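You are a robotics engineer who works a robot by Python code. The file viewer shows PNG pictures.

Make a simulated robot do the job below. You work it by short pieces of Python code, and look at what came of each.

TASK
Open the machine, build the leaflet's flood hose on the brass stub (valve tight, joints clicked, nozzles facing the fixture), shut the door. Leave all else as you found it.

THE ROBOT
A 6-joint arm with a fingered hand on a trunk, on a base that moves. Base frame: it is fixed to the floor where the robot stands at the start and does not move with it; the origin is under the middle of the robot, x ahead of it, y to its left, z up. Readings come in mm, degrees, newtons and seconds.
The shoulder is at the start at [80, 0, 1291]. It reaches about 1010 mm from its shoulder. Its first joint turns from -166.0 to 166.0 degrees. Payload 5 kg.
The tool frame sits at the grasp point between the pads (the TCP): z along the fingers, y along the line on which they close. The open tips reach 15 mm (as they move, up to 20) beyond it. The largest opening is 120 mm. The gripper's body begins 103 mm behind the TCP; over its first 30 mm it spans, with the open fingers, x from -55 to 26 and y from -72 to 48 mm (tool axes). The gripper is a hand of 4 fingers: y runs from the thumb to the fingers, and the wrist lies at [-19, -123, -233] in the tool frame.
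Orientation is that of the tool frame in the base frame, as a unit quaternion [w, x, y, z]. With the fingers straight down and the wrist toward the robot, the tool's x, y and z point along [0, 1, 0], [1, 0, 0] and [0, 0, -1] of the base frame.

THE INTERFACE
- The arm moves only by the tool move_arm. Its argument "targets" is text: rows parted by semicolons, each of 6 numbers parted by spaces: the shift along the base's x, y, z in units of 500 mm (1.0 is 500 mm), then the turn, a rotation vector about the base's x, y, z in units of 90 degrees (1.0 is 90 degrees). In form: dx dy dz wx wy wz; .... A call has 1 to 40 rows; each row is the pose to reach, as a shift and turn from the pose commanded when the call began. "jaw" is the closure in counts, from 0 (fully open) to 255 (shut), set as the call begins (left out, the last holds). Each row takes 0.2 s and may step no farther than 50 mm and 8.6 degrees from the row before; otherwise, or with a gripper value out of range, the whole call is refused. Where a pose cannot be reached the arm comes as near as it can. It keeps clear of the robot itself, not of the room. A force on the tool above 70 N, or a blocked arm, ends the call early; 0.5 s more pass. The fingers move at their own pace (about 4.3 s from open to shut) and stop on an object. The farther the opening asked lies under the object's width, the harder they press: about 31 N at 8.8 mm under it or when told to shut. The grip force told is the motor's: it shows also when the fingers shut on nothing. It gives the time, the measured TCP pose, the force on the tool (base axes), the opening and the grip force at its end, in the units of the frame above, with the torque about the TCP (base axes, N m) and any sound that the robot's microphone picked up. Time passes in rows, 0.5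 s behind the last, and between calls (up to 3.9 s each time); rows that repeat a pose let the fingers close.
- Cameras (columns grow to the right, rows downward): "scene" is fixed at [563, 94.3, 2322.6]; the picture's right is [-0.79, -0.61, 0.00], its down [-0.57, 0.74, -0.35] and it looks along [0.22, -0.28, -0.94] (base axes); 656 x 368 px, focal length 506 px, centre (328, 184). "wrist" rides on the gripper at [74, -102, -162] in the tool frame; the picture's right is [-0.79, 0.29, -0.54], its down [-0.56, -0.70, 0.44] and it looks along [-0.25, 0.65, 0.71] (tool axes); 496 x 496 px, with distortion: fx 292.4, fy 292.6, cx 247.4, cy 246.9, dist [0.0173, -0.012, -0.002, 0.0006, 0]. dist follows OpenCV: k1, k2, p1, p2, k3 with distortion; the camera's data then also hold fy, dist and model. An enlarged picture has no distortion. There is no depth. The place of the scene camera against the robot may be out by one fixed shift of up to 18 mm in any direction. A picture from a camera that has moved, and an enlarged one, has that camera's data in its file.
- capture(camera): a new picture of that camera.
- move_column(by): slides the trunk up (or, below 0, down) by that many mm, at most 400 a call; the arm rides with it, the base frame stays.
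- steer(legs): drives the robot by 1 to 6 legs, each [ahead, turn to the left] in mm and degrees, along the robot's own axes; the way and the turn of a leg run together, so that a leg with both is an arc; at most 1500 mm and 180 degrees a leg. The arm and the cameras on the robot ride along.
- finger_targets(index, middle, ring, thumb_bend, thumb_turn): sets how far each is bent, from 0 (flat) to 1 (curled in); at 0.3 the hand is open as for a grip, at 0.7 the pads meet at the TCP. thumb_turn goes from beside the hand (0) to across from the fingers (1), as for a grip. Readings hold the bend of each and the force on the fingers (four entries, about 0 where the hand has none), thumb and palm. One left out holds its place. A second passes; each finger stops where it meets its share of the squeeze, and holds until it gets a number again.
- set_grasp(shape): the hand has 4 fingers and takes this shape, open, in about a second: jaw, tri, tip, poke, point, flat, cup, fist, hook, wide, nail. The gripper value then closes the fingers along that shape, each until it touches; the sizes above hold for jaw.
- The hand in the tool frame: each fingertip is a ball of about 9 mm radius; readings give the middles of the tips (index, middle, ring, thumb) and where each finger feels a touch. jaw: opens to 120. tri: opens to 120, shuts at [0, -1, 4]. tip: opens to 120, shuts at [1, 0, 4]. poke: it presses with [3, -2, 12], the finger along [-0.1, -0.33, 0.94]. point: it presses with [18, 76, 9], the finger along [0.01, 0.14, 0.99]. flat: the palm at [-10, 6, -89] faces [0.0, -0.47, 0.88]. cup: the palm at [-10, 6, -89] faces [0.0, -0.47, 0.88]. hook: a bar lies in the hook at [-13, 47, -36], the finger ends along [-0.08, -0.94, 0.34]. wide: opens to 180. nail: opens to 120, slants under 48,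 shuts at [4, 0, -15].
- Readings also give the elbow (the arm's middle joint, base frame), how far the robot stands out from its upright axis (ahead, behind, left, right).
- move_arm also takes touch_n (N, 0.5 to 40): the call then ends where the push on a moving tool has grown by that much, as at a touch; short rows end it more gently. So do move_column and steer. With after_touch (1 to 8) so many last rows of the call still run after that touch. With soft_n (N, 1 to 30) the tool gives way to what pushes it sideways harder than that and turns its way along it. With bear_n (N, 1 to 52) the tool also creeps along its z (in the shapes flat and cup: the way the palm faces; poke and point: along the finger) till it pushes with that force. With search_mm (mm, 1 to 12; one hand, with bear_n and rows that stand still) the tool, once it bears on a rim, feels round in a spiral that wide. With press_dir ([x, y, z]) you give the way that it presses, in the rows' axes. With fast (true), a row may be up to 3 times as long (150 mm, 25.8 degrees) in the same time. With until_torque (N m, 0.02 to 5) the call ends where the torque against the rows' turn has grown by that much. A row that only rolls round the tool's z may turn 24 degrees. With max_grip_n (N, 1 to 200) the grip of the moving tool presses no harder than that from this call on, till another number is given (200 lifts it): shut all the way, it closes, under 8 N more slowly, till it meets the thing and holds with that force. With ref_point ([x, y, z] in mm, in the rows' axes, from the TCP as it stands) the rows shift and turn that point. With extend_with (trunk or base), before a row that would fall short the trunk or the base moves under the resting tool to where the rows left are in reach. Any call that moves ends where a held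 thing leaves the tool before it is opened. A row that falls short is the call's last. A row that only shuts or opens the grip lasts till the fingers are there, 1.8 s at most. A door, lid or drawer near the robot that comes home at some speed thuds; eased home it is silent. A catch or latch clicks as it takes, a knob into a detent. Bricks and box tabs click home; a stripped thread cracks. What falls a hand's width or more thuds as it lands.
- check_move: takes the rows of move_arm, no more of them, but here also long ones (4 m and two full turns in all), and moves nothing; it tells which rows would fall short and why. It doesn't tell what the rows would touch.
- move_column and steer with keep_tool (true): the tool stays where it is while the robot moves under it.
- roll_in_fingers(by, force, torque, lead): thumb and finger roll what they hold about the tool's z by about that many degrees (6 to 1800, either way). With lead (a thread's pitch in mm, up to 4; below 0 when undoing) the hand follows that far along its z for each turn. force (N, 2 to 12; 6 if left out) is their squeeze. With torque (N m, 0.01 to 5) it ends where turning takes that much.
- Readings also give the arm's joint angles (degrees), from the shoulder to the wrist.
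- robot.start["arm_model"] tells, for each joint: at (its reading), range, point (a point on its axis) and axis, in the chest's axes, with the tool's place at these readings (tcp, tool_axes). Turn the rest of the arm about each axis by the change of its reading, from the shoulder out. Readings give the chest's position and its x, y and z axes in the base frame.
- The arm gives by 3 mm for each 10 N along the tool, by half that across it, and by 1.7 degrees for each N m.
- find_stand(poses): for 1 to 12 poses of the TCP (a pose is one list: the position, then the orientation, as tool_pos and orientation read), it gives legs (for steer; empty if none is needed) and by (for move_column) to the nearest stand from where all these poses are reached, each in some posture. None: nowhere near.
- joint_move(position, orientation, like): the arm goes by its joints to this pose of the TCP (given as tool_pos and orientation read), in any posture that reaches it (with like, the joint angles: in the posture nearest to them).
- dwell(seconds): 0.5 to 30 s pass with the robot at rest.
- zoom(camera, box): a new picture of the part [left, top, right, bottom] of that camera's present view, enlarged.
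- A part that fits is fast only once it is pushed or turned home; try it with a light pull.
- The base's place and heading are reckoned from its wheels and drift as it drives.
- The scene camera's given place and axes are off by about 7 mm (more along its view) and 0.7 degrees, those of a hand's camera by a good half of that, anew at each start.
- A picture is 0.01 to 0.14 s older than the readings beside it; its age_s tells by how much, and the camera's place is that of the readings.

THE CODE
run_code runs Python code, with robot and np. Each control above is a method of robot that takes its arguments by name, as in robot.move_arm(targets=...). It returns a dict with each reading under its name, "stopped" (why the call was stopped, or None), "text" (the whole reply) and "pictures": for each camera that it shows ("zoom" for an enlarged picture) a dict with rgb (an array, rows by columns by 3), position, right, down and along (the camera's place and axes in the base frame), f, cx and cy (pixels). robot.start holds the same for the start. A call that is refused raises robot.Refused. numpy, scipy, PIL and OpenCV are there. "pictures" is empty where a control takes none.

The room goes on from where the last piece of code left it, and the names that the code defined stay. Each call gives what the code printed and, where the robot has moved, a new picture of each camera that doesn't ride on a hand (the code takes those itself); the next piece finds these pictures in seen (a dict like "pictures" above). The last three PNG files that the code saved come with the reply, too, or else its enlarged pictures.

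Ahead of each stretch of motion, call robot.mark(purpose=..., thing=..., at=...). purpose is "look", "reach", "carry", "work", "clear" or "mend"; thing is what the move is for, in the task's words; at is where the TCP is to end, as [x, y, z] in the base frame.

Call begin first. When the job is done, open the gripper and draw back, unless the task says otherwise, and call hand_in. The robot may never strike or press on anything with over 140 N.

Request:
begin()

```text
The code runs in /workdir/runs/start0.
t: 0.0
tool_pos: [594.4, -42.1, 979.0]
orientation: [0.0, 0.707, 0.707, 0.0]
ft_force: [-0.3, -0.5, -0.1]
ft_torque: [-0.02, -0.02, 0.02]
grip_width: 119.7
gripper_force: 0.0
shape: jaw
bend: [0.3, 0.3, 0.3, 0.3, 0.97]
finger forces: [0.0, 0.0, 0.0, 0.0, 0.0, 0.1]
fingertips: [[8.1, 68.2, 4.0], [-13.6, 69.4, 4.0], [-36.4, 69.1, 0.7], [0.0, -68.9, 2.0]]
joint angles: [9.0, 23.1, 0.0, 127.5, 5.9, -113.9, -4.8]
elbow: [273.8, -30.1, 931.2]
trunk travel left (down, up): [-570.0, 270.0]
robot x, y, heading: [-0.5, -2.1, 0.1]
stands out: [686.0, 296.0, 338.0, 338.0]
chest position: [0.5, 1.2, 1293.0]
chest axes: [[1.0, 0.0, -0.0001], [0.0, 1.0, 0.0], [0.0001, 0.0, 1.0]]
at 0 s; pictures: scene
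```

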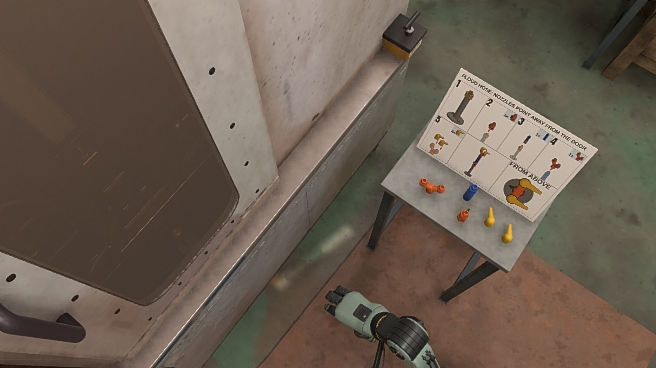

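```python
from PIL import Image
import json
print({k:v for k,v in robot.start.items() if k not in('pictures',)})
def save(r,name,key=None):
    p=r['pictures'] if 'pictures' in r else r
    k=key or list(p.keys())[0]
    Image.fromarray(np.asarray(p[k]['rgb']).astype(np.uint8)).save(name); return p[k]
z1=save(robot.zoom(camera='scene',box=[410,60,610,230]),'z1.png')
z2=save(robot.zoom(camera='scene',box=[405,160,535,260]),'z2.png')
w=save(robot.capture(camera='wrist'),'w.png')
print({k:v for k,v in z1.items() if k!='rgb'}, z1['rgb'].shape)
print({k:v for k,v in w.items() if k!='rgb'})
```

```text
{'stopped': None, 'text': 't: 0.0\ntool_pos: [594.4, -42.1, 979.0]\norientation: [0.0, 0.707, 0.707, 0.0]\nft_force: [-0.3, -0.5, -0.1]\nft_torque: [-0.02, -0.02, 0.02]\ngrip_width: 119.7\ngripper_force: 0.0\nshape: jaw\nbend: [0.3, 0.3, 0.3, 0.3, 0.97]\nfinger forces: [0.0, 0.0, 0.0, 0.0, 0.0, 0.1]\nfingertips: [[8.1, 68.2, 4.0], [-13.6, 69.4, 4.0], [-36.4, 69.1, 0.7], [0.0, -68.9, 2.0]]\njoint angles: [9.0, 23.1, 0.0, 127.5, 5.9, -113.9, -4.8]\nelbow: [273.8, -30.1, 931.2]\ntrunk travel left (down, up): [-570.0, 270.0]\nrobot x, y, heading: [-0.5, -2.1, 0.1]\nstands out: [686.0, 296.0, 338.0, 338.0]\nchest position: [0.5, 1.2, 1293.0]\nchest axes: [[1.0, 0.0, -0.0001], [0.0, 1.0, 0.0], [0.0001, 0.0, 1.0]]', 't': 0.0, 'tool_pos': [594.4, -42.1, 979.0], 'orientation': [0.0, 0.707, 0.707, 0.0], 'ft_force': [-0.3, -0.5, -0.1], 'ft_torque': [-0.02, -0.02, 0.02], 'grip_width': 119.7, 'gripper_force': 0.0, 'shape': 'jaw', 'bend': [0.3, 0.3, 0.3, 0.3, 0.97], 'finger forces': [0.0, 0.0, 0.0, 0.0, 0.0, 0.1], 'fingertips': [[8.1, 68.2, 4.0], [-13.6, 69.4, 4.0], [-36.4, 69.1, 0.7], [0.0, -68.9, 2.0]], 'joint angles': [9.0, 23.1, 0.0, 127.5, 5.9, -113.9, -4.8], 'elbow': [273.8, -30.1, 931.2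], 'trunk travel left (down, up)': [-570.0, 270.0], 'robot x, y, heading': [-0.5, -2.1, 0.1], 'stands out': [686.0, 296.0, 338.0, 338.0], 'chest position': [0.5, 1.2, 1293.0], 'chest axes': [[1.0, 0.0, -0.0001], [0.0, 1.0, 0.0], [0.0001, 0.0, 1.0]], 'arm_model': {'at': [8.95, 23.11, 0.0, 127.53, 5.87, -113.87, -4.79], 'range': [[-164.0, 164.0], [-66.0, 124.0], [0.0, 0.0], [2.0, 147.0], [-164.0, 164.0], [-115.0, 115.0], [-172.0, 172.0]], 'point': [[79.9, 0.0, 102.1], [79.9, 0.0, -2.9], [127.3, -7.4, -115.3], [272.9, -30.4, -362.2], [358.9, -43.9, -286.3], [470.9, -61.6, -84.9], [513.0, -61.6, -140.8]], 'axis': [[0.0001, 0.0, -1.0], [-0.1557, -0.9878, 0.0], [0.0, 0.0, 0.0], [-0.1557, -0.9878, 0.0], [0.4843, -0.0763, 0.8716], [-0.0668, -0.9965, -0.0501], [0.6019, -0.0002, -0.7986]], 'slides': [False, False, False, False, False, False, False], 'tcp': [593.8, -42.2, -317.9], 'tool_axes': [[0.0002, 1.0, -0.0001], [1.0, -0.0002, 0.0], [0.0, -0.0001, -1.0]]}}
{'position': array([ 563. ,   94.3, 2322.6]), 'right': array([-0.7925, -0.6098,  0.    ]), 'down': array([-0.5703,  0.7411, -0.3542]), 'along': array([ 0.216 , -0.2807, -0.9352]), 'f': 1094.3, 'cx': -54.0, 'cy': 268.4, 'age_s': 0.013} (368, 656, 3)
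{'position': array([ 493.8,   32.4, 1141.5]), 'right': array([ 0.2889, -0.7891,  0.542 ]), 'down': array([-0.6994, -0.5606, -0.4433]), 'along': array([ 0.6536, -0.251 , -0.7139]), 'f': 292.4, 'cx': 247.4, 'cy': 246.9, 'fy': 292.6, 'dist': array([ 0.0173, -0.012 , -0.002 ,  0.0006,  0.    ]), 'model': 'radial', 'age_s': 0.025}
at 0 s; pictures: z1.png, z2.png, w.png
```

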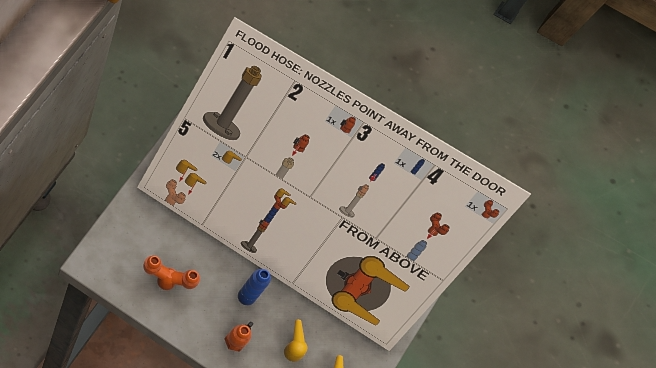

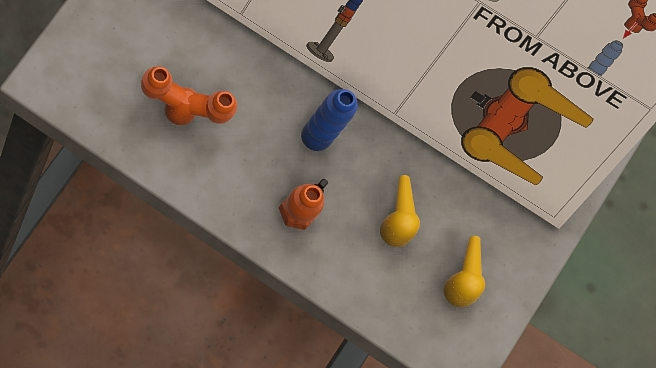

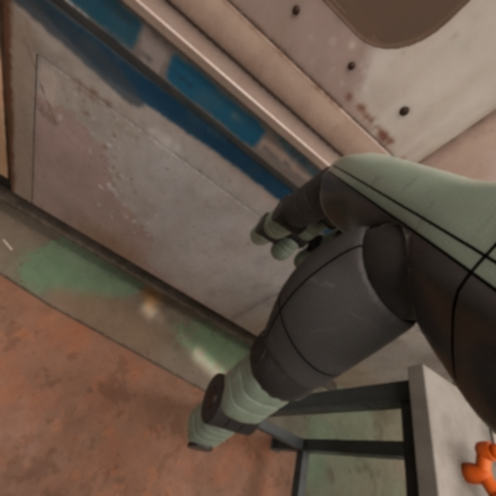

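```python
import cv2
def zoom(box,name,cam='scene',up=2):
    r=robot.zoom(camera=cam,box=box); p=r['pictures']['zoom']
    im=np.asarray(p['rgb']).astype(np.uint8)
    if up!=1: im=cv2.resize(im,None,fx=up,fy=up,interpolation=cv2.INTER_CUBIC)
    Image.fromarray(im).save(name); return p
a=zoom([415,65,525,185],'z1.png')
b=zoom([490,110,600,225],'z2.png')
c=zoom([0,230,240,368],'z3.png')
```

```text
at 0 s; pictures: z1.png, z2.png, z3.png
```

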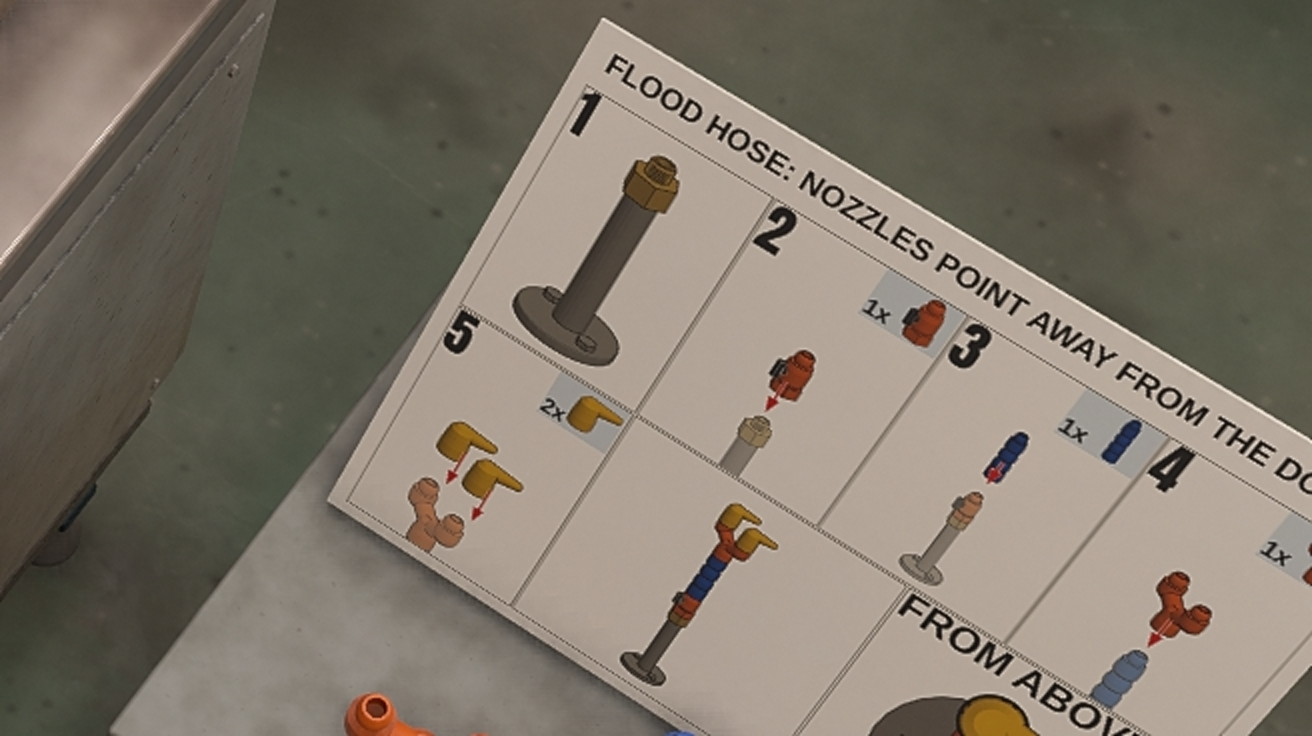

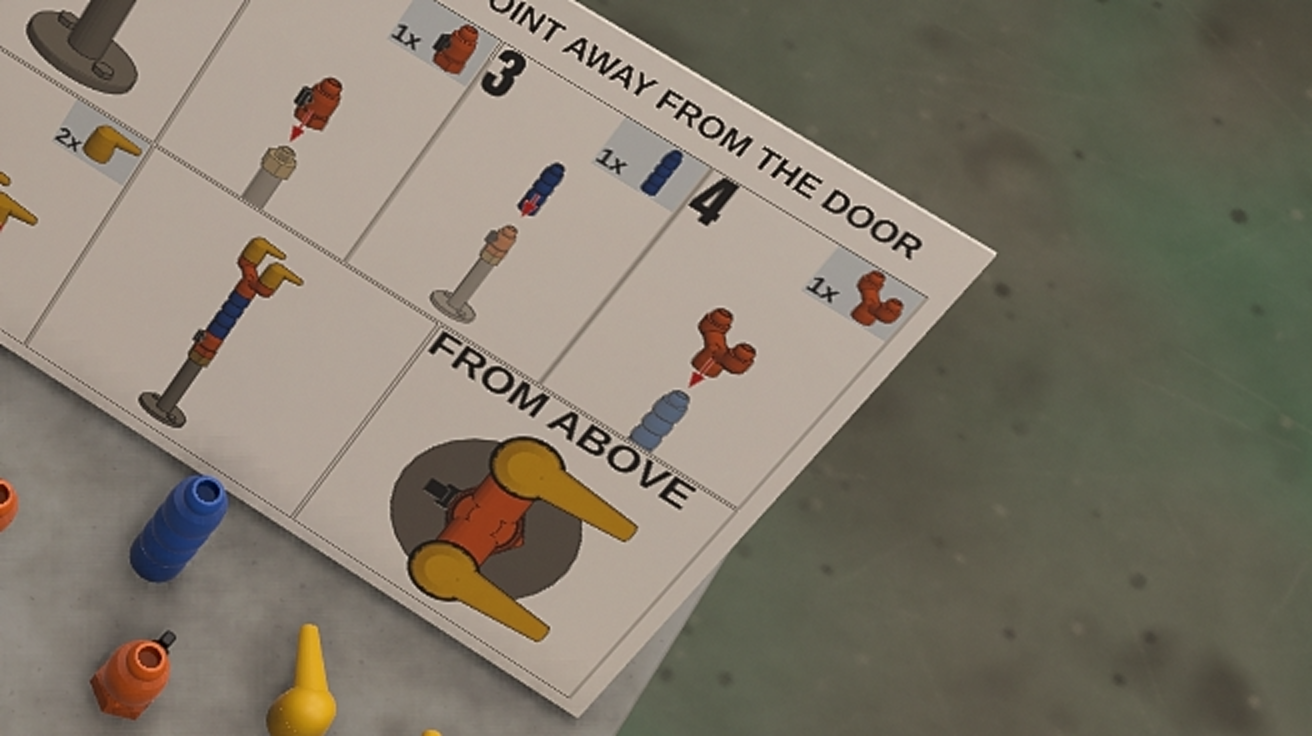

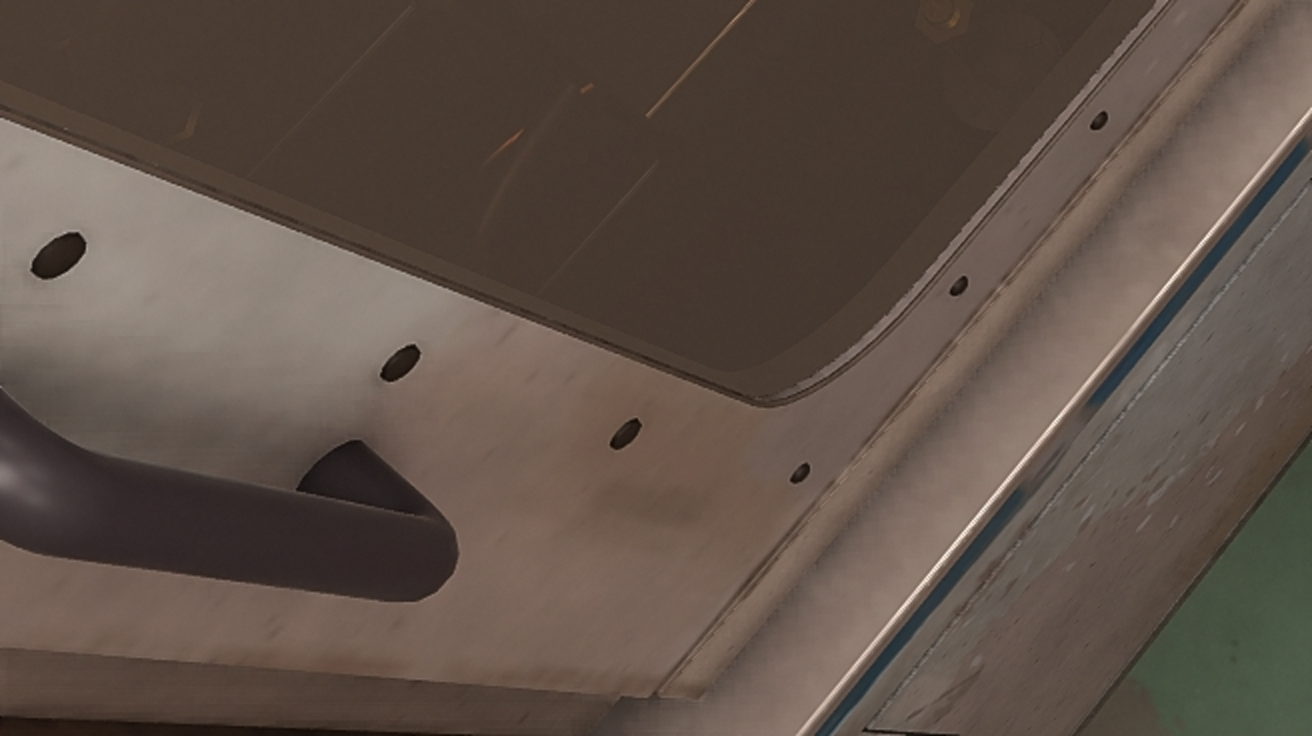

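```python
from scipy.spatial.transform import Rotation as Rot
np.set_printoptions(precision=2,suppress=True,linewidth=160)
def ray(p,u,v,up=1):
    if up!=1: u=(u+0.5)/up-0.5; v=(v+0.5)/up-0.5
    if 'dist' in p and p.get('dist') is not None:
        K=np.array([[p['f'],0,p['cx']],[0,p.get('fy',p['f']),p['cy']],[0,0,1]])
        x,y=cv2.undistortPoints(np.array([[[u,v]]],float),K,np.array(p['dist']))[0,0]
    else: x=(u-p['cx'])/p['f']; y=(v-p['cy'])/p['f']
    d=np.array(p['right'])*x+np.array(p['down'])*y+np.array(p['along'])
    return np.array(p['position'],float),d/np.linalg.norm(d)
def proj(p,X,up=1):
    X=np.atleast_2d(X)-np.array(p['position']); c=np.stack([X@p['right'],X@p['down'],X@p['along']],1)
    if 'dist' in p and p.get('dist') is not None:
        K=np.array([[p['f'],0,p['cx']],[0,p.get('fy',p['f']),p['cy']],[0,0,1]])
        uv=cv2.projectPoints(c.astype(float),np.zeros(3),np.zeros(3),K,np.array(p['dist']))[0][:,0]
    else: uv=np.stack([c[:,0]/c[:,2]*p['f']+p['cx'],c[:,1]/c[:,2]*p['f']+p['cy']],1)
    return ((uv+0.5)*up-0.5).squeeze()
def hit(r,ax,val):
    o,d=r; return o+d*(val-o[ax])/d[ax]
def tri(*rays):
    A=np.zeros((3,3));b=np.zeros(3)
    for o,d in rays:
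        M=np.eye(3)-np.outer(d,d);A+=M;b+=M@o
    X=np.linalg.solve(A,b)
    return X,[round(float(np.linalg.norm(np.cross(X-o,d))),2) for o,d in rays]
def cap(cam,name,up=2):
    p=robot.capture(camera=cam)['pictures'][cam]
    im=np.asarray(p['rgb']).astype(np.uint8)
    if up!=1: im=cv2.resize(im,None,fx=up,fy=up,interpolation=cv2.INTER_CUBIC)
    Image.fromarray(im).save(name); return p
S0=cap('scene','s.png'); W0=cap('wrist','w.png')
ZS=zoom([0,100,300,330],'z1.png')
im=np.asarray(ZS['rgb']).astype(float); im=np.clip((im-40)*4,0,255).astype(np.uint8)
Image.fromarray(cv2.resize(im,None,fx=2,fy=2,interpolation=cv2.INTER_CUBIC)).save('z1.png')
```

```text
at 0 s; pictures: s.png, w.png, z1.png
```

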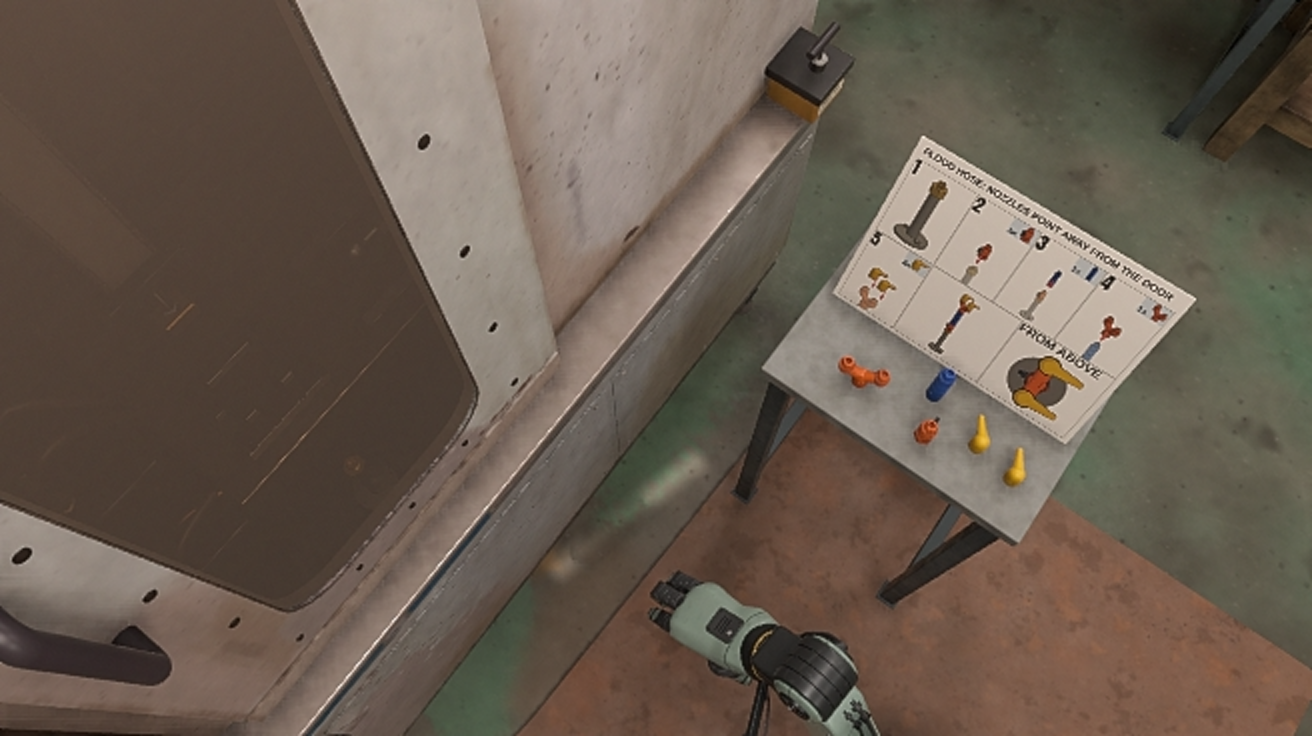

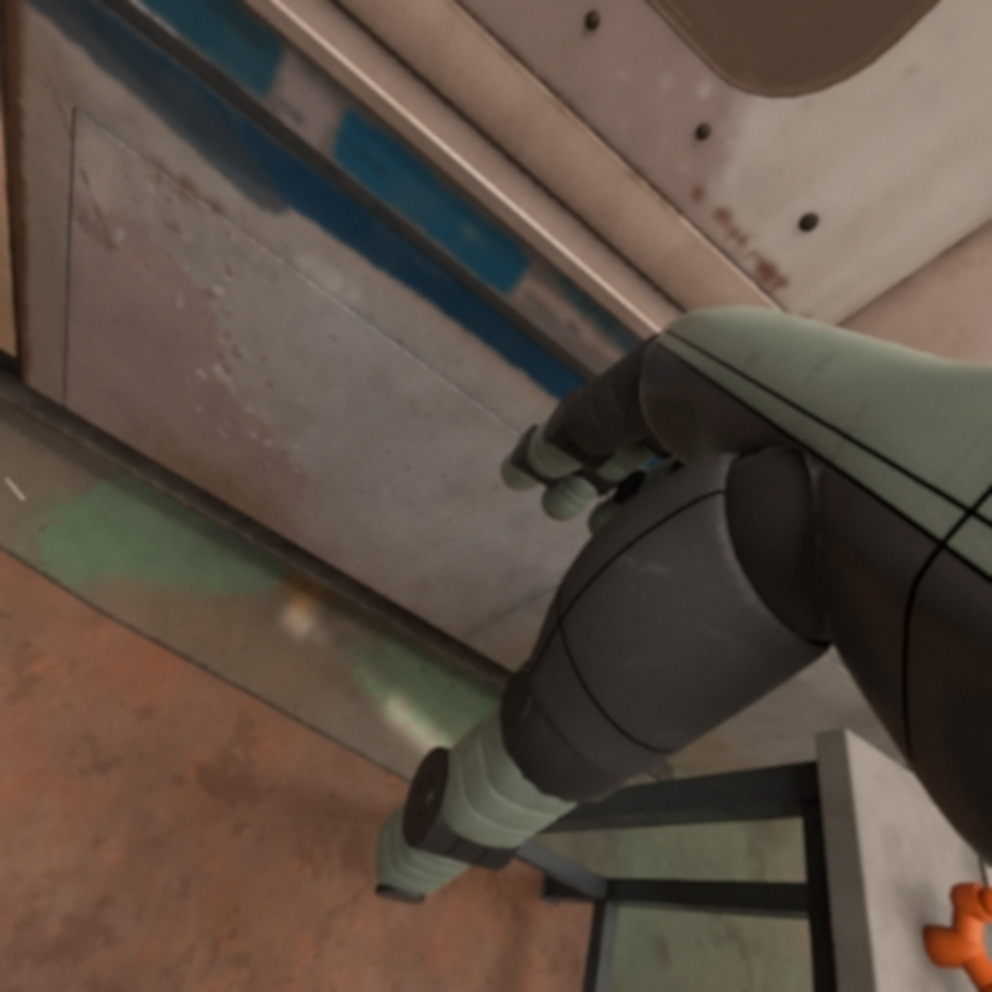

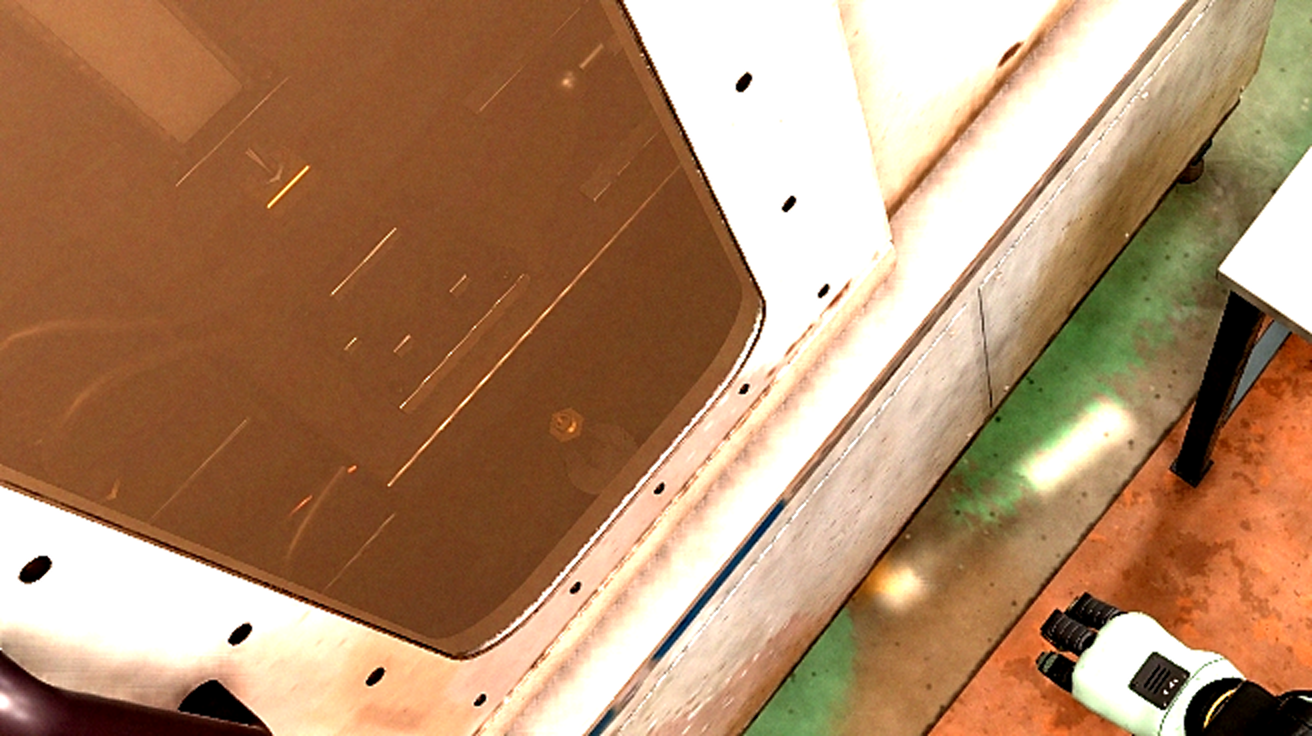

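```python
for nm,s,w_ in [('boltR',(514,382),(808,222)),('bolt b1',(464,443),(702,131)),('bolt b2',(412,505),(591,19)),('table corner',(763,369),(846,730)),('Ybase',(862,381),(938,947))]:
    print(nm,tri(ray(S0,*s,up=2),ray(W0,*w_,up=2)))
for nm,s in [('mach floor',(410,735)),('mach floor2',(620,455)),('leg',(742,495)),('leg2',(888,600))]:
    print(nm,hit(ray(S0,*s,up=2),2,0))
```

```text
boltR (array([1000.02, -154.92, 1041.8 ]), [2.8, 2.8])
bolt b1 (array([ 998.8 ,  -49.33, 1034.35]), [3.77, 3.77])
bolt b2 (array([ 995.89,   55.87, 1034.35]), [5.04, 5.04])
table corner (array([ 770.33, -447.25,  853.24]), [0.48, 0.48])
Ybase (array([ 636.88, -520.88,  861.5 ]), [0.57, 0.57])
mach floor [1005.17  392.68    0.  ]
mach floor2 [1034.05 -375.45    0.  ]
leg [ 747.05 -473.69    0.  ]
leg2 [ 343.48 -478.48    0.  ]
at 0 s; pictures: none, as the robot has not moved
```

```python
for nm,s in [('door br',(556,355)),('door bl',(247,718)),('bolt',(300,637)),('bolt',(360,567)),('bolt',(412,505)),('bolt',(464,443)),('bolt',(235,622)),('bolt',(150,596)),('bolt',(21,555)),('bolt',(514,382)),('bolt',(493,327)),('bolt',(464,251)),('bolt',(424,141)),('handle foot',(128,645)),('door r top',(478,0)),('door l',(0,700)),('win',(290,610)),('win',(476,400))]:
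    print(nm,hit(ray(S0,*s,up=2),0,1000))
for nm,s in [('ledge',(305,733)),('ledge',(810,122)),('ledge in',(765,100)),('switch',(818,62))]:
    print(nm,hit(ray(S0,*s,up=2),2,950))
for x in (920,930,940,950,960):
    print(x,hit(ray(c,420,558,2),0,x),hit(ray(c,40,495,2),0,x))
for nm,s in [('t',(763,369)),('t',(1016,543)),('t',(1120,385)),('leaf',(833,293)),('leaf',(1065,442)),('Y',(862,381)),('hose',(936,394)),('valve',(923,437)),('n1',(978,444)),('n2',(1014,477))]:
    print(nm,hit(ray(S0,*s,up=2),2,853))
for z in (950,1000,1050,1100,1150): print(hit(ray(S0,353,465,up=2),2,z))
```

```text
door br [1000.   -238.05  977.95]
door bl [1000.   380.4  962.6]
bolt [1000.    260.91 1015.04]
bolt [1000.    150.99 1017.57]
bolt [1000.     50.47 1023.43]
bolt [1000.    -53.64 1029.51]
bolt [1000.    266.93 1213.31]
bolt [1000.    267.02 1407.58]
bolt [1000.    266.04 1604.58]
bolt [1000.   -158.07 1039.36]
bolt [1000.   -158.34 1228.05]
bolt [1000.   -158.63 1420.68]
bolt [1000.   -160.66 1612.64]
handle foot [1000.    316.12 1371.71]
door r top [1000.   -249.2  1697.79]
door l [1000.    382.31 1477.46]
win [1000.    234.05 1108.48]
win [1000.    -97.03 1105.41]
ledge [932.23 350.64 950.  ]
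ledge [ 942.56 -801.5   950.  ]
ledge in [1023.85 -791.73  950.  ]
switch [ 997.92 -905.18  950.  ]
920 [ 920.    290.97 1472.57] [ 920.    290.81 1666.89]
930 [ 930.    296.47 1448.76] [ 930.    296.32 1648.53]
940 [ 940.    301.98 1424.95] [ 940.    301.82 1630.16]
950 [ 950.    307.49 1401.14] [ 950.    307.32 1611.79]
960 [ 960.    313.   1377.33] [ 960.    312.83 1593.42]
t [ 770.76 -447.07  853.  ]
t [ 320.75 -450.9   853.  ]
t [ 318.37 -761.82  853.  ]
leaf [ 757.44 -621.3   853.  ]
leaf [ 340.22 -629.4   853.  ]
Y [ 637.86 -524.28  853.  ]
hose [ 535.79 -575.94  853.  ]
valve [ 514.67 -505.11  853.  ]
n1 [ 442.87 -546.44  853.  ]
n2 [ 373.58 -535.08  853.  ]
[1128.85   56.19  950.  ]
[1108.24   57.58 1000.  ]
[1087.63   58.97 1050.  ]
[1067.01   60.36 1100.  ]
[1046.4    61.75 1150.  ]
at 0 s; pictures: none, as the robot has not moved
```

```python
ZA=zoom([412,165,492,230],'z1.png'); ZB=zoom([450,195,530,250],'z2.png'); ZC=zoom([360,0,460,70],'z3.png')
print(ZA['f'],ZB['f'])
```

```text
2862.1 3382.5
at 0 s; pictures: z1.png, z2.png, z3.png
```

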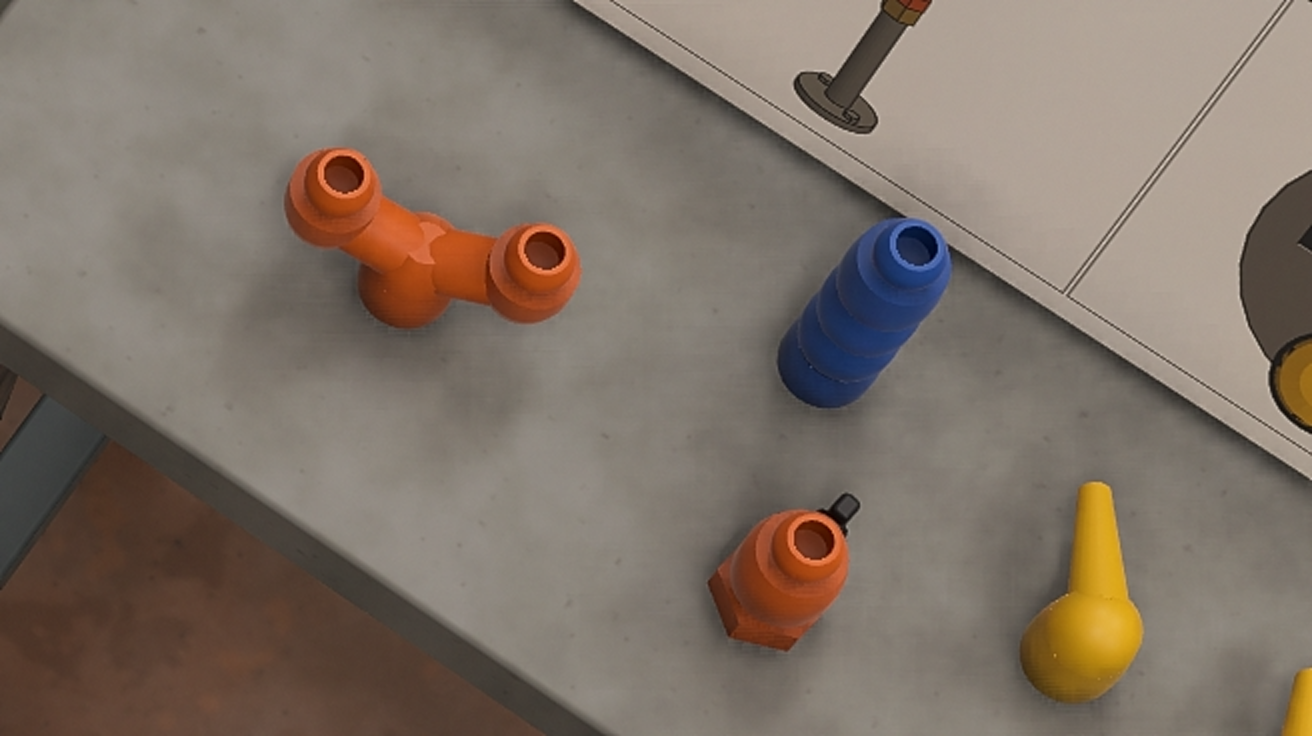

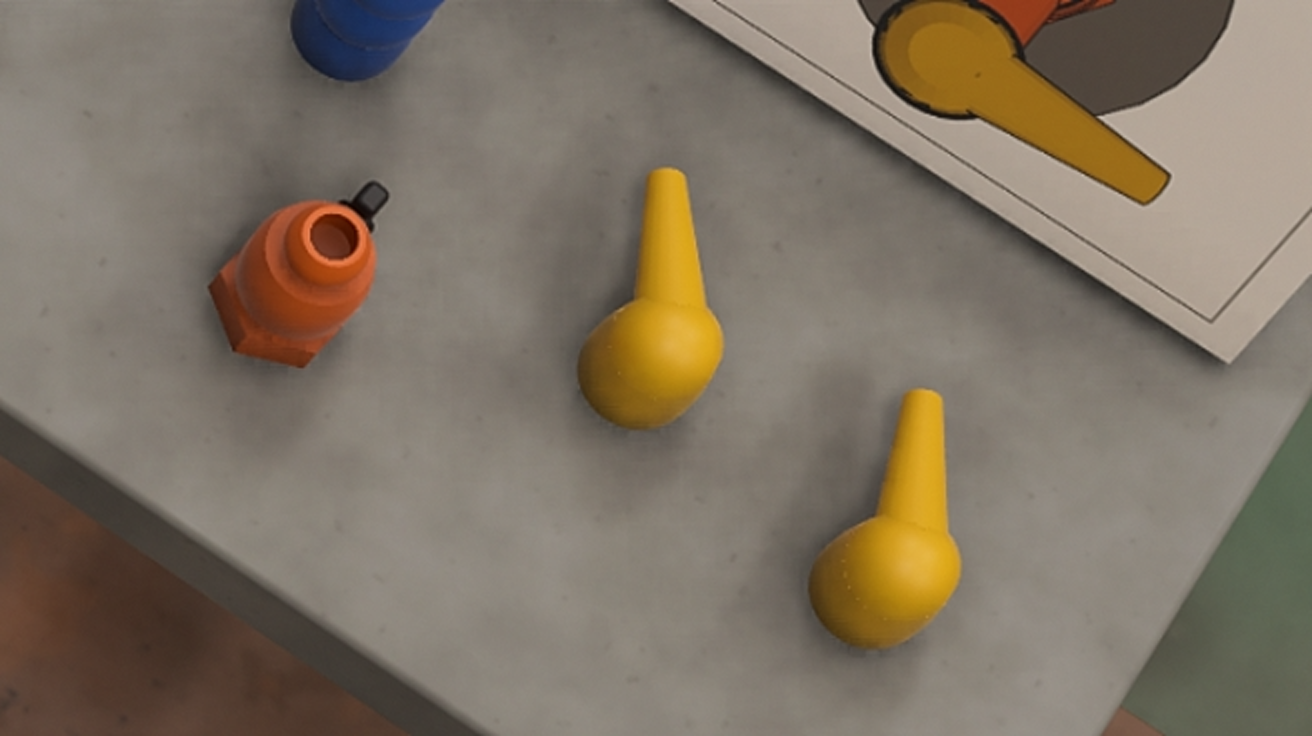

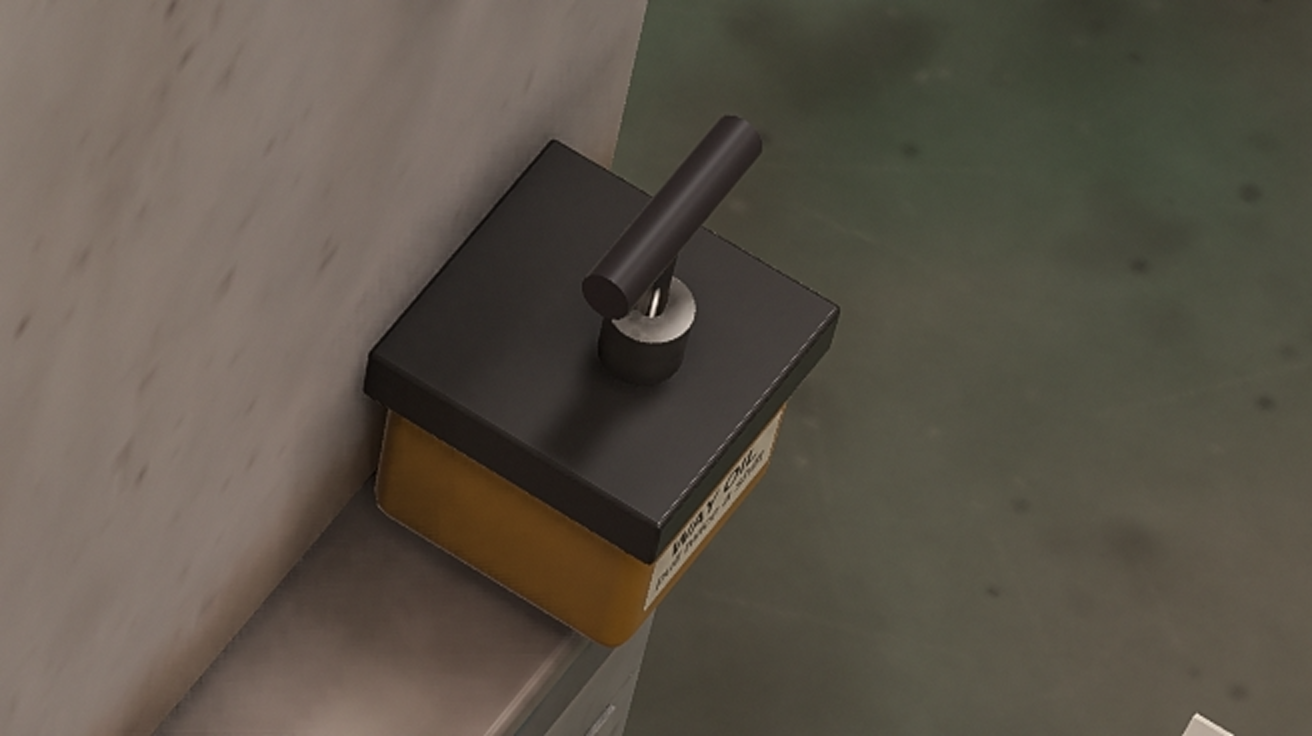

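```python
ZT=853
def vert(p,base,top,up=2):
    B=hit(ray(p,*base,up),2,ZT)
    T,e=tri((B,np.array([0,0,1.])),ray(p,*top,up))
    return B,T[2]-ZT,e
print('hose',vert(ZA,(825,361),(914,245)))
h=[hit(ray(ZB,*q,2),2,ZT+10) for q in [(209,286),(233,350),(303,366)]]
print(h,np.linalg.norm(h[0]-h[1]),np.linalg.norm(h[1]-h[2]))
h=[hit(ray(ZB,*q,2),2,ZT) for q in [(209,286),(233,350),(303,366)]]
cen=h[0]+h[2]-h[1]; print('valve c',cen,proj(ZB,cen,2)); print(vert(ZB,proj(ZB,cen,2),(333,236)))
print('Y',vert(ZA,(405,281),(442.5,211.5)))
for q in[(341,174),(544,249)]: print(hit(ray(ZA,*q,2),2,ZT+55))
print('n1',vert(ZB,(637,372),(668,345)),hit(ray(ZB,667,172,2),2,ZT+18))
print('n2',vert(ZB,(868,592),(905,565)),hit(ray(ZB,923,393,2),2,ZT+18))
AM=robot.start['arm_model']
q0=np.array(AM['at']);PT=np.array(AM['point']);AX=np.array(AM['axis']);RG=np.array(AM['range'])
def fk(q):
    R=np.eye(3);t=np.zeros(3);pts=[]
    for i in range(7):
        pts.append(R@PT[i]+t)
        if i==2: continue
        Ri=Rot.from_rotvec(AX[i]/np.linalg.norm(AX[i])*np.radians(q[i]-q0[i])).as_matrix()
        t=R@(PT[i]-Ri@PT[i])+t;R=R@Ri
    return R@np.array(AM['tcp'])+t,R@np.array(AM['tool_axes']).T,np.array(pts)
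from scipy.optimize import least_squares
IDX=[0,1,3,4,5,6]
def ik(P,R,chest,qi=None,yaw=0):
    Rz=Rot.from_euler('z',yaw,degrees=True).as_matrix()
    P=Rz.T@(np.array(P,float)-np.array(chest));R=Rz.T@R
    qi=q0.copy() if qi is None else np.array(qi,float)
    def f(x):
        q=np.zeros(7);q[IDX]=x;p,r,_=fk(q)
        return np.r_[p-P,Rot.from_matrix(r@R.T).as_rotvec()*300]
    s=least_squares(f,np.clip(qi[IDX],RG[IDX,0]+.01,RG[IDX,1]-.01),bounds=(RG[IDX,0],RG[IDX,1]))
    q=np.zeros(7);q[IDX]=s.x
    pts=(Rz@fk(q)[2].T).T+chest
    return q,float(np.linalg.norm(s.fun)),pts
RD=np.array([[0,1,0],[1,0,0],[0,0,-1.]]).T
def Rz(a): return Rot.from_euler('z',a,degrees=True).as_matrix()
def Rdown(a): return Rz(a)@RD
for chest in [(250,0,1500),(350,0,1500),(300,0,1560)]:
  print(chest)
  for nm,P,a in [('stub',(1090,58,1080),0),('stub',(1090,58,1250),0),('stub',(1090,58,1250),60),('stub',(1090,58,1250),-60),('stub',(1090,58,1250),90),('valve',(515,-505,890),-90),('valve',(515,-505,890),0),('n',(373,-535,870),-90),('n',(373,-535,870),0)]:
    q,e,pts=ik(P,Rdown(a),np.array(chest)); print(nm,a,q.round(0),round(e,1),pts[3].round(0),pts[5].round(0))
```

```text
hose (array([ 537.81, -574.06,  853.  ]), np.float64(89.87221626442147), [0.12, 0.12])
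[array([ 529.47, -497.5 ,  863.  ]), array([ 517.12, -488.08,  863.  ]), array([ 502.67, -494.48,  863.  ])] 15.531454590729785 15.804651067255165
valve c [ 514.69 -508.01  853.  ] [278.45 302.15]
(array([ 514.71, -507.91,  853.  ]), np.float64(49.24205782257843), [0.12, 0.12])
Y (array([ 641.13, -523.78,  853.  ]), np.float64(53.3517769226911), [0.07, 0.07])
[ 668.35 -515.54  908.  ]
[ 614.13 -530.51  908.  ]
n1 (array([ 441.76, -543.3 ,  853.  ]), np.float64(22.265413817149238), [0.19, 0.19]) [ 462.28 -579.95  871.  ]
n2 (array([ 374.37, -530.81,  853.  ]), np.float64(24.244257579747455), [0.11, 0.11]) [ 390.23 -570.14  871.  ]
(250, 0, 1500)
stub 0 [ -3.  43.   0.  68.  -2. -74.   3.] 0.0 [ 637.   19. 1227.] [ 967.   39. 1313.]
stub 0 [ -3.  55.   0.  76.  -2. -93.   3.] 0.0 [ 683.   21. 1293.] [ 967.   39. 1483.]
stub 60 [  5.  68.   0.  46.  33. -95. -56.] 0.0 [ 720.  -32. 1380.] [1045.  -58. 1483.]
stub -60 [ -13.   64.    0.   55.  -36. -103.   59.] 0.0 [ 703.   85. 1353.] [1012.  155. 1483.]
stub 90 [  5.  84.   0.  12.  37. -94. -91.] 23.5 [ 737.  -34. 1490.] [1078.  -63. 1484.]
valve -90 [ 67.   5.   0.  96. -15. -67.  25.] 0.0 [ 360.  -69. 1095.] [ 496. -382. 1123.]
valve 0 [ 83.  22.   0.  73.  37. -90. -82.] 0.0 [ 352. -185. 1133.] [ 392. -524. 1123.]
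n -90 [ 87.   5.   0.  93.  -2. -61.   4.] 0.0 [ 334.  -71. 1094.] [ 354. -412. 1103.]
n 0 [ 98.  27.   0.  61.  37. -93. -98.] 0.0 [ 298. -219. 1153.] [ 250. -554. 1103.]
(350, 0, 1500)
stub 0 [ -4.  29.   0.  94.  -2. -86.   3.] 0.0 [ 662.   17. 1160.] [ 967.   39. 1313.]
stub 0 [  -4.   44.    0.  101.   -3. -107.    3.] 0.0 [ 738.   22. 1229.] [ 967.   39. 1483.]
stub 60 [   5.   52.    0.   81.   36. -112.  -45.] 0.0 [ 773.  -32. 1277.] [1045.  -58. 1483.]
stub -60 [ -15.   50.    0.   85.  -41. -115.   50.] 14.1 [ 754.   87. 1263.] [1014.  156. 1474.]
stub 90 [   5.   63.    0.   56.   43. -115.  -75.] 18.3 [ 808.  -36. 1345.] [1123.  -66. 1475.]
valve -90 [ 80.   1.   0. 101.  -6. -65.  10.] 0.0 [ 438.  -46. 1091.] [ 496. -382. 1123.]
valve 0 [ 94.  21.   0.  74.  37. -97. -90.] 0.0 [ 417. -183. 1132.] [ 392. -524. 1123.]
n -90 [100.   5.   0.  92.   7. -61. -12.] 0.0 [ 416.  -76. 1095.] [ 354. -412. 1103.]
n 0 [ 108.   32.    0.   53.   35.  -97. -108.] 0.0 [ 353. -236. 1172.] [ 250. -554. 1103.]
(300, 0, 1560)
stub 0 [ -4.  33.   0.  76.  -2. -72.   4.] 0.0 [ 634.   17. 1237.] [ 967.   39. 1313.]
stub 0 [ -4.  43.   0.  88.  -2. -94.   3.] 0.0 [ 687.   20. 1288.] [ 967.   39. 1483.]
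stub 60 [   5.   54.    0.   65.   34. -100.  -53.] 0.0 [ 731.  -31. 1350.] [1045.  -58. 1483.]
stub -60 [ -14.   51.    0.   71.  -37. -107.   58.] 0.0 [ 713.   82. 1334.] [1012.  155. 1483.]
stub 90 [   5.   68.    0.   35.   38. -104.  -86.] 0.0 [ 771.  -35. 1443.] [1109.  -65. 1483.]
valve -90 [ 73.   3.   0.  89. -12. -56.  20.] 0.0 [ 397.  -56. 1152.] [ 496. -382. 1123.]
valve 0 [ 89.  22.   0.  62.  37. -85. -92.] 0.0 [ 384. -190. 1195.] [ 392. -524. 1123.]
n -90 [ 94.   5.   0.  83.   3. -51.  -5.] 0.0 [ 375.  -75. 1155.] [ 354. -412. 1103.]
n 0 [ 103.   33.    0.   40.   36.  -84. -110.] 0.0 [ 322. -248. 1237.] [ 250. -554. 1103.]
at 0 s; pictures: none, as the robot has not moved
```

```python
LAST=dict(robot.start)
def quatR(q): return Rot.from_quat([q[1],q[2],q[3],q[0]]).as_matrix()
def Rquat(R): q=Rot.from_matrix(R).as_quat(); return [float(q[3]),float(q[0]),float(q[1]),float(q[2])]
def pose(): return np.array(LAST['tool_pos'],float),quatR(LAST['orientation'])
def upd(r,show=True):
    global LAST
    LAST=r
    if show:
        print(' | '.join(l for l in r['text'].split('\n') if not l.startswith(('chest axes','stands out','trunk travel','shape'))))
    return r
def plan(wps,v=35,w=6.5,blend=40,start=None,ease=True):
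    P0,R0=start or pose()
    Ps=[P0]+[np.array(p,float) for p,_ in wps];Rs=[R0]
    for _,r in wps: Rs.append(Rs[-1] if r is None else r)
    from scipy.spatial.transform import Slerp
    rs=Rot.from_matrix(np.array(Rs))
    T=[0]
    for i in range(len(wps)):
        T.append(T[-1]+max(np.linalg.norm(Ps[i+1]-Ps[i])/v,np.degrees((rs[i+1]*rs[i].inv()).magnitude())/w,1e-3))
    T=np.array(T);sl=Slerp(T,rs);Ps=np.array(Ps)
    h=(blend/v) if ease else 0; h=min(h,1.5)
    n=max(1,int(np.ceil(T[-1]+2*h)))
    out=[]
    for k in range(1,n+1):
        t=-h+(T[-1]+2*h)*k/n
        ts=np.clip(t+np.linspace(-h,h,15),0,T[-1])
        out.append((np.array([np.interp(ts,T,Ps[:,j]).mean() for j in range(3)]),sl(ts).mean().as_matrix()))
    return out
def rows(path,start=None):
    P0,R0=start or pose()
    return '; '.join(' '.join('%.5f'%x for x in np.r_[(p-P0)/500,Rot.from_matrix(r@R0.T).as_rotvec(degrees=True)/90]) for p,r in path)
def sim(path,chest=None,q=None,verbose=False):
    q=np.array(LAST['joint angles']) if q is None else q; chest=np.array(LAST['chest position'] if chest is None else chest,float)
    Q=[];E=[]
    for p,r in path:
        q,e,pts=ik(p,r,chest,q);Q.append(q);E.append(e)
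        if verbose: print(p.round(0),q.round(0),round(e,1),'elb',pts[3].round(0),'wr',pts[5].round(0))
    Q=np.array(Q);print('n',len(path),'maxerr',round(max(E),1),'qmin',Q.min(0).round(0),'qmax',Q.max(0).round(0));return q
def go(wps,v=35,w=6.5,blend=40,hold=0,**kw):
    path=plan(wps,v,w,blend);path+= [path[-1]]*hold
    return upd(robot.move_arm(targets=rows(path),**kw))
def rel(steps,**kw):
    return upd(robot.move_arm(targets='; '.join(' '.join('%.5f'%x for x in np.r_[np.array(s[:3])/500,(np.array(s[3:6]) if len(s)>3 else np.zeros(3))/90]) for s in steps),**kw))
RH=np.array([[0,0,-1],[0,1,0],[1,0,0.]]).T
path=plan([((590,305,1235),RH)])
q=sim(path,verbose=True)
print(robot.check_move(targets=rows(path))['text'])
q=sim([((955,y,1490),RH) for y in range(311,-300,-60)] if 0 else [(np.array([955,y,1490.]),RH) for y in range(311,-300,-60)],chest=(270,0,1548),q=q,verbose=True)
```

```text
[594. -38. 982.] [   8.   23.    0.  128.    5. -114.   -6.] 0.0 elb [276. -27. 932.] wr [ 468.  -56. 1214.]
[594. -26. 991.] [   6.   23.    0.  131.    4. -113.   -8.] 0.0 elb [274. -20. 931.] wr [ 459.  -40. 1218.]
[ 594.   -8. 1004.] [   3.   22.    0.  133.    1. -112.  -11.] 0.0 elb [271.  -8. 928.] wr [ 446.  -17. 1223.]
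[ 594.   11. 1018.] [  -1.   22.    0.  136.   -1. -110.  -15.] 0.0 elb [268.   4. 927.] wr [ 432.    6. 1227.]
[ 593.   29. 1032.] [  -4.   21.    0.  138.   -4. -108.  -19.] 0.0 elb [264.  15. 925.] wr [ 419.   27. 1230.]
[ 593.   48. 1045.] [  -8.   21.    0.  140.   -6. -106.  -22.] 0.0 elb [260.  26. 923.] wr [ 406.   46. 1232.]
[ 593.   66. 1059.] [ -11.   20.    0.  142.   -8. -103.  -26.] 0.0 elb [255.  36. 922.] wr [ 395.   64. 1233.]
[ 593.   85. 1073.] [ -15.   20.    0.  143.  -10. -101.  -31.] 0.0 elb [251.  45. 921.] wr [ 384.   80. 1234.]
[ 593.  104. 1086.] [-18.  20.   0. 144. -12. -98. -35.] 0.0 elb [246.  54. 920.] wr [ 374.   95. 1234.]
[ 592.  122. 1100.] [-21.  19.   0. 144. -13. -95. -39.] 0.0 elb [241.  62. 919.] wr [ 365.  108. 1234.]
[ 592.  141. 1114.] [-23.  19.   0. 145. -13. -92. -43.] 0.0 elb [237.  68. 918.] wr [ 358.  120. 1234.]
[ 592.  159. 1128.] [-25.  19.   0. 145. -13. -89. -48.] 0.0 elb [234.  74. 918.] wr [ 352.  131. 1234.]
[ 592.  178. 1141.] [-27.  19.   0. 145. -13. -87. -53.] 0.0 elb [231.  80. 918.] wr [ 347.  140. 1234.]
[ 591.  196. 1155.] [-29.  19.   0. 145. -12. -84. -58.] 0.0 elb [230.  85. 919.] wr [ 344.  148. 1235.]
[ 591.  215. 1169.] [-30.  20.   0. 144. -10. -82. -63.] 0.0 elb [230.  89. 920.] wr [ 343.  155. 1236.]
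[ 591.  234. 1182.] [-31.  20.   0. 144.  -8. -79. -68.] 0.0 elb [232.  94. 922.] wr [ 343.  162. 1238.]
[ 591.  252. 1196.] [-32.  21.   0. 143.  -6. -78. -74.] 0.0 elb [235.  99. 924.] wr [ 344.  168. 1241.]
[ 590.  271. 1210.] [-33.  22.   0. 142.  -3. -76. -80.] 0.0 elb [239. 103. 927.] wr [ 347.  173. 1244.]
[ 590.  289. 1223.] [-33.  23.   0. 141.   1. -75. -86.] 0.0 elb [245. 109. 932.] wr [ 352.  178. 1249.]
[ 590.  301. 1232.] [-33.  24.   0. 141.   3. -75. -90.] 0.0 elb [250. 112. 935.] wr [ 356.  181. 1253.]
[ 590.  305. 1235.] [-33.  25.   0. 140.   4. -75. -91.] 0.0 elb [252. 113. 936.] wr [ 357.  182. 1254.]
n 21 maxerr 0.0 qmin [ -33.   19.    0.  128.  -13. -114.  -91.] qmax [  8.  25.   0. 145.   5. -75.  -6.]
every row is in reach
fingertips at the last pose, as now bent (base frame): [[593.0, 373.0, 1226.0], [594.0, 374.0, 1248.0], [589.0, 374.0, 1270.0], [591.0, 236.0, 1234.0]]
[ 955.  311. 1490.] [-27.  31.   0. 125.  11. -66. -95.] 0.0 elb [ 566.  109. 1215.] wr [ 722.  188. 1509.]
[ 955.  251. 1490.] [-19.  29.   0. 129.  19. -69. -97.] 0.0 elb [ 569.   75. 1208.] wr [ 722.  128. 1509.]
[ 955.  191. 1490.] [-10.  28.   0. 132.  28. -72. -99.] 0.0 elb [ 571.   40. 1204.] wr [ 722.   68. 1509.]
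[ 955.  131. 1490.] [  -1.   28.    0.  133.   37.  -74. -102.] 0.0 elb [ 572.    5. 1202.] wr [ 722.    8. 1509.]
[ 955.   71. 1490.] [   8.   28.    0.  132.   47.  -76. -104.] 0.0 elb [ 572.  -31. 1203.] wr [ 722.  -52. 1509.]
[ 955.   11. 1490.] [  17.   29.    0.  130.   56.  -78. -107.] 0.0 elb [ 570.  -66. 1207.] wr [ 722. -112. 1509.]
[ 955.  -49. 1490.] [  25.   30.    0.  126.   64.  -79. -111.] 0.0 elb [ 567. -100. 1213.] wr [ 722. -172. 1509.]
[ 955. -109. 1490.] [  32.   33.    0.  121.   71.  -81. -115.] 0.0 elb [ 564. -133. 1223.] wr [ 722. -232. 1509.]
[ 955. -169. 1490.] [  38.   35.    0.  114.   77.  -83. -120.] 0.0 elb [ 560. -165. 1236.] wr [ 722. -292. 1509.]
[ 955. -229. 1490.] [  43.   39.    0.  106.   82.  -85. -125.] 0.0 elb [ 558. -197. 1253.] wr [ 722. -352. 1509.]
[ 955. -289. 1490.] [  48.   43.    0.   97.   86.  -87. -130.] 0.0 elb [ 555. -227. 1274.] wr [ 722. -412. 1509.]
n 11 maxerr 0.0 qmin [ -27.   28.    0.   97.   11.  -87. -130.] qmax [ 48.  43.   0. 133.  86. -66. -95.]
at 0 s; pictures: scene
```

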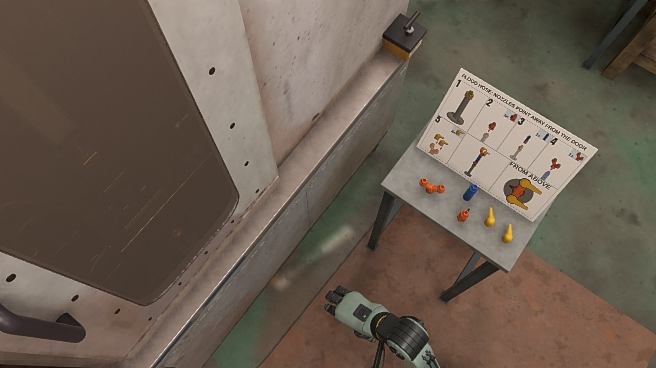

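```python
ZH0=zoom([310,270,420,350],'z1.png'); H0=dict(LAST)
robot.mark(purpose='reach',thing='door handle',at=[955,311,1490])
upd(robot.move_column(by=255))
path=plan([((600,308,1490),RH)]); sim(path)
go([((600,308,1490),RH)],jaw=60)
W1=cap('wrist','w.png')
```

```text
t: 3.7 | tool_pos: [594.0, -41.8, 1232.8] | orientation: [0.0, 0.707, 0.707, 0.0] | ft_force: [0.3, 0.0, 0.3] | ft_torque: [-0.01, 0.03, 0.05] | grip_width: 119.9 | gripper_force: 0.0 | bend: [0.3, 0.3, 0.3, 0.3, 0.97] | finger forces: [0.0, 0.0, 0.1, 0.0, 0.1, 0.1] | fingertips: [[8.1, 68.2, 4.0], [-13.6, 69.4, 4.0], [-36.4, 69.1, 0.7], [-0.5, -70.3, 2.8]] | joint angles: [8.9, 23.1, 0.0, 127.5, 5.8, -113.9, -4.8] | elbow: [270.8, -27.7, 1186.1] | robot x, y, heading: [-0.5, -2.1, 0.1] | chest position: [0.2, -1.0, 1547.7]
n 21 maxerr 0.0 qmin [ -33.   20.    0.  128.  -13. -114.  -91.] qmax [  8.  25.   0. 144.   5. -74.  -5.]
t: 8.9 | tool_pos: [601.2, 306.6, 1490.3] | orientation: [0.707, 0.001, 0.707, 0.0] | ft_force: [0.0, -0.5, 0.5] | ft_torque: [0.04, -0.05, 0.04] | grip_width: 91.8 | gripper_force: 0.0 | bend: [0.39, 0.4, 0.39, 0.4, 0.99] | finger forces: [0.0, 0.0, 0.1, 0.0, 0.0, 0.0] | fingertips: [[7.5, 55.0, 5.3], [-13.9, 55.6, 6.1], [-36.5, 55.4, 0.6], [0.9, -56.4, 2.8]] | joint angles: [-32.7, 24.8, 0.0, 138.4, 4.5, -73.2, -91.2] | elbow: [253.3, 111.7, 1189.8] | joints allow a turn about the tool's z of: [50.0, -60.0] | robot x, y, heading: [-0.5, -2.1, 0.1] | chest position: [-0.1, -0.8, 1547.7]
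at 9 s; pictures: scene, z1.png, w.png
```

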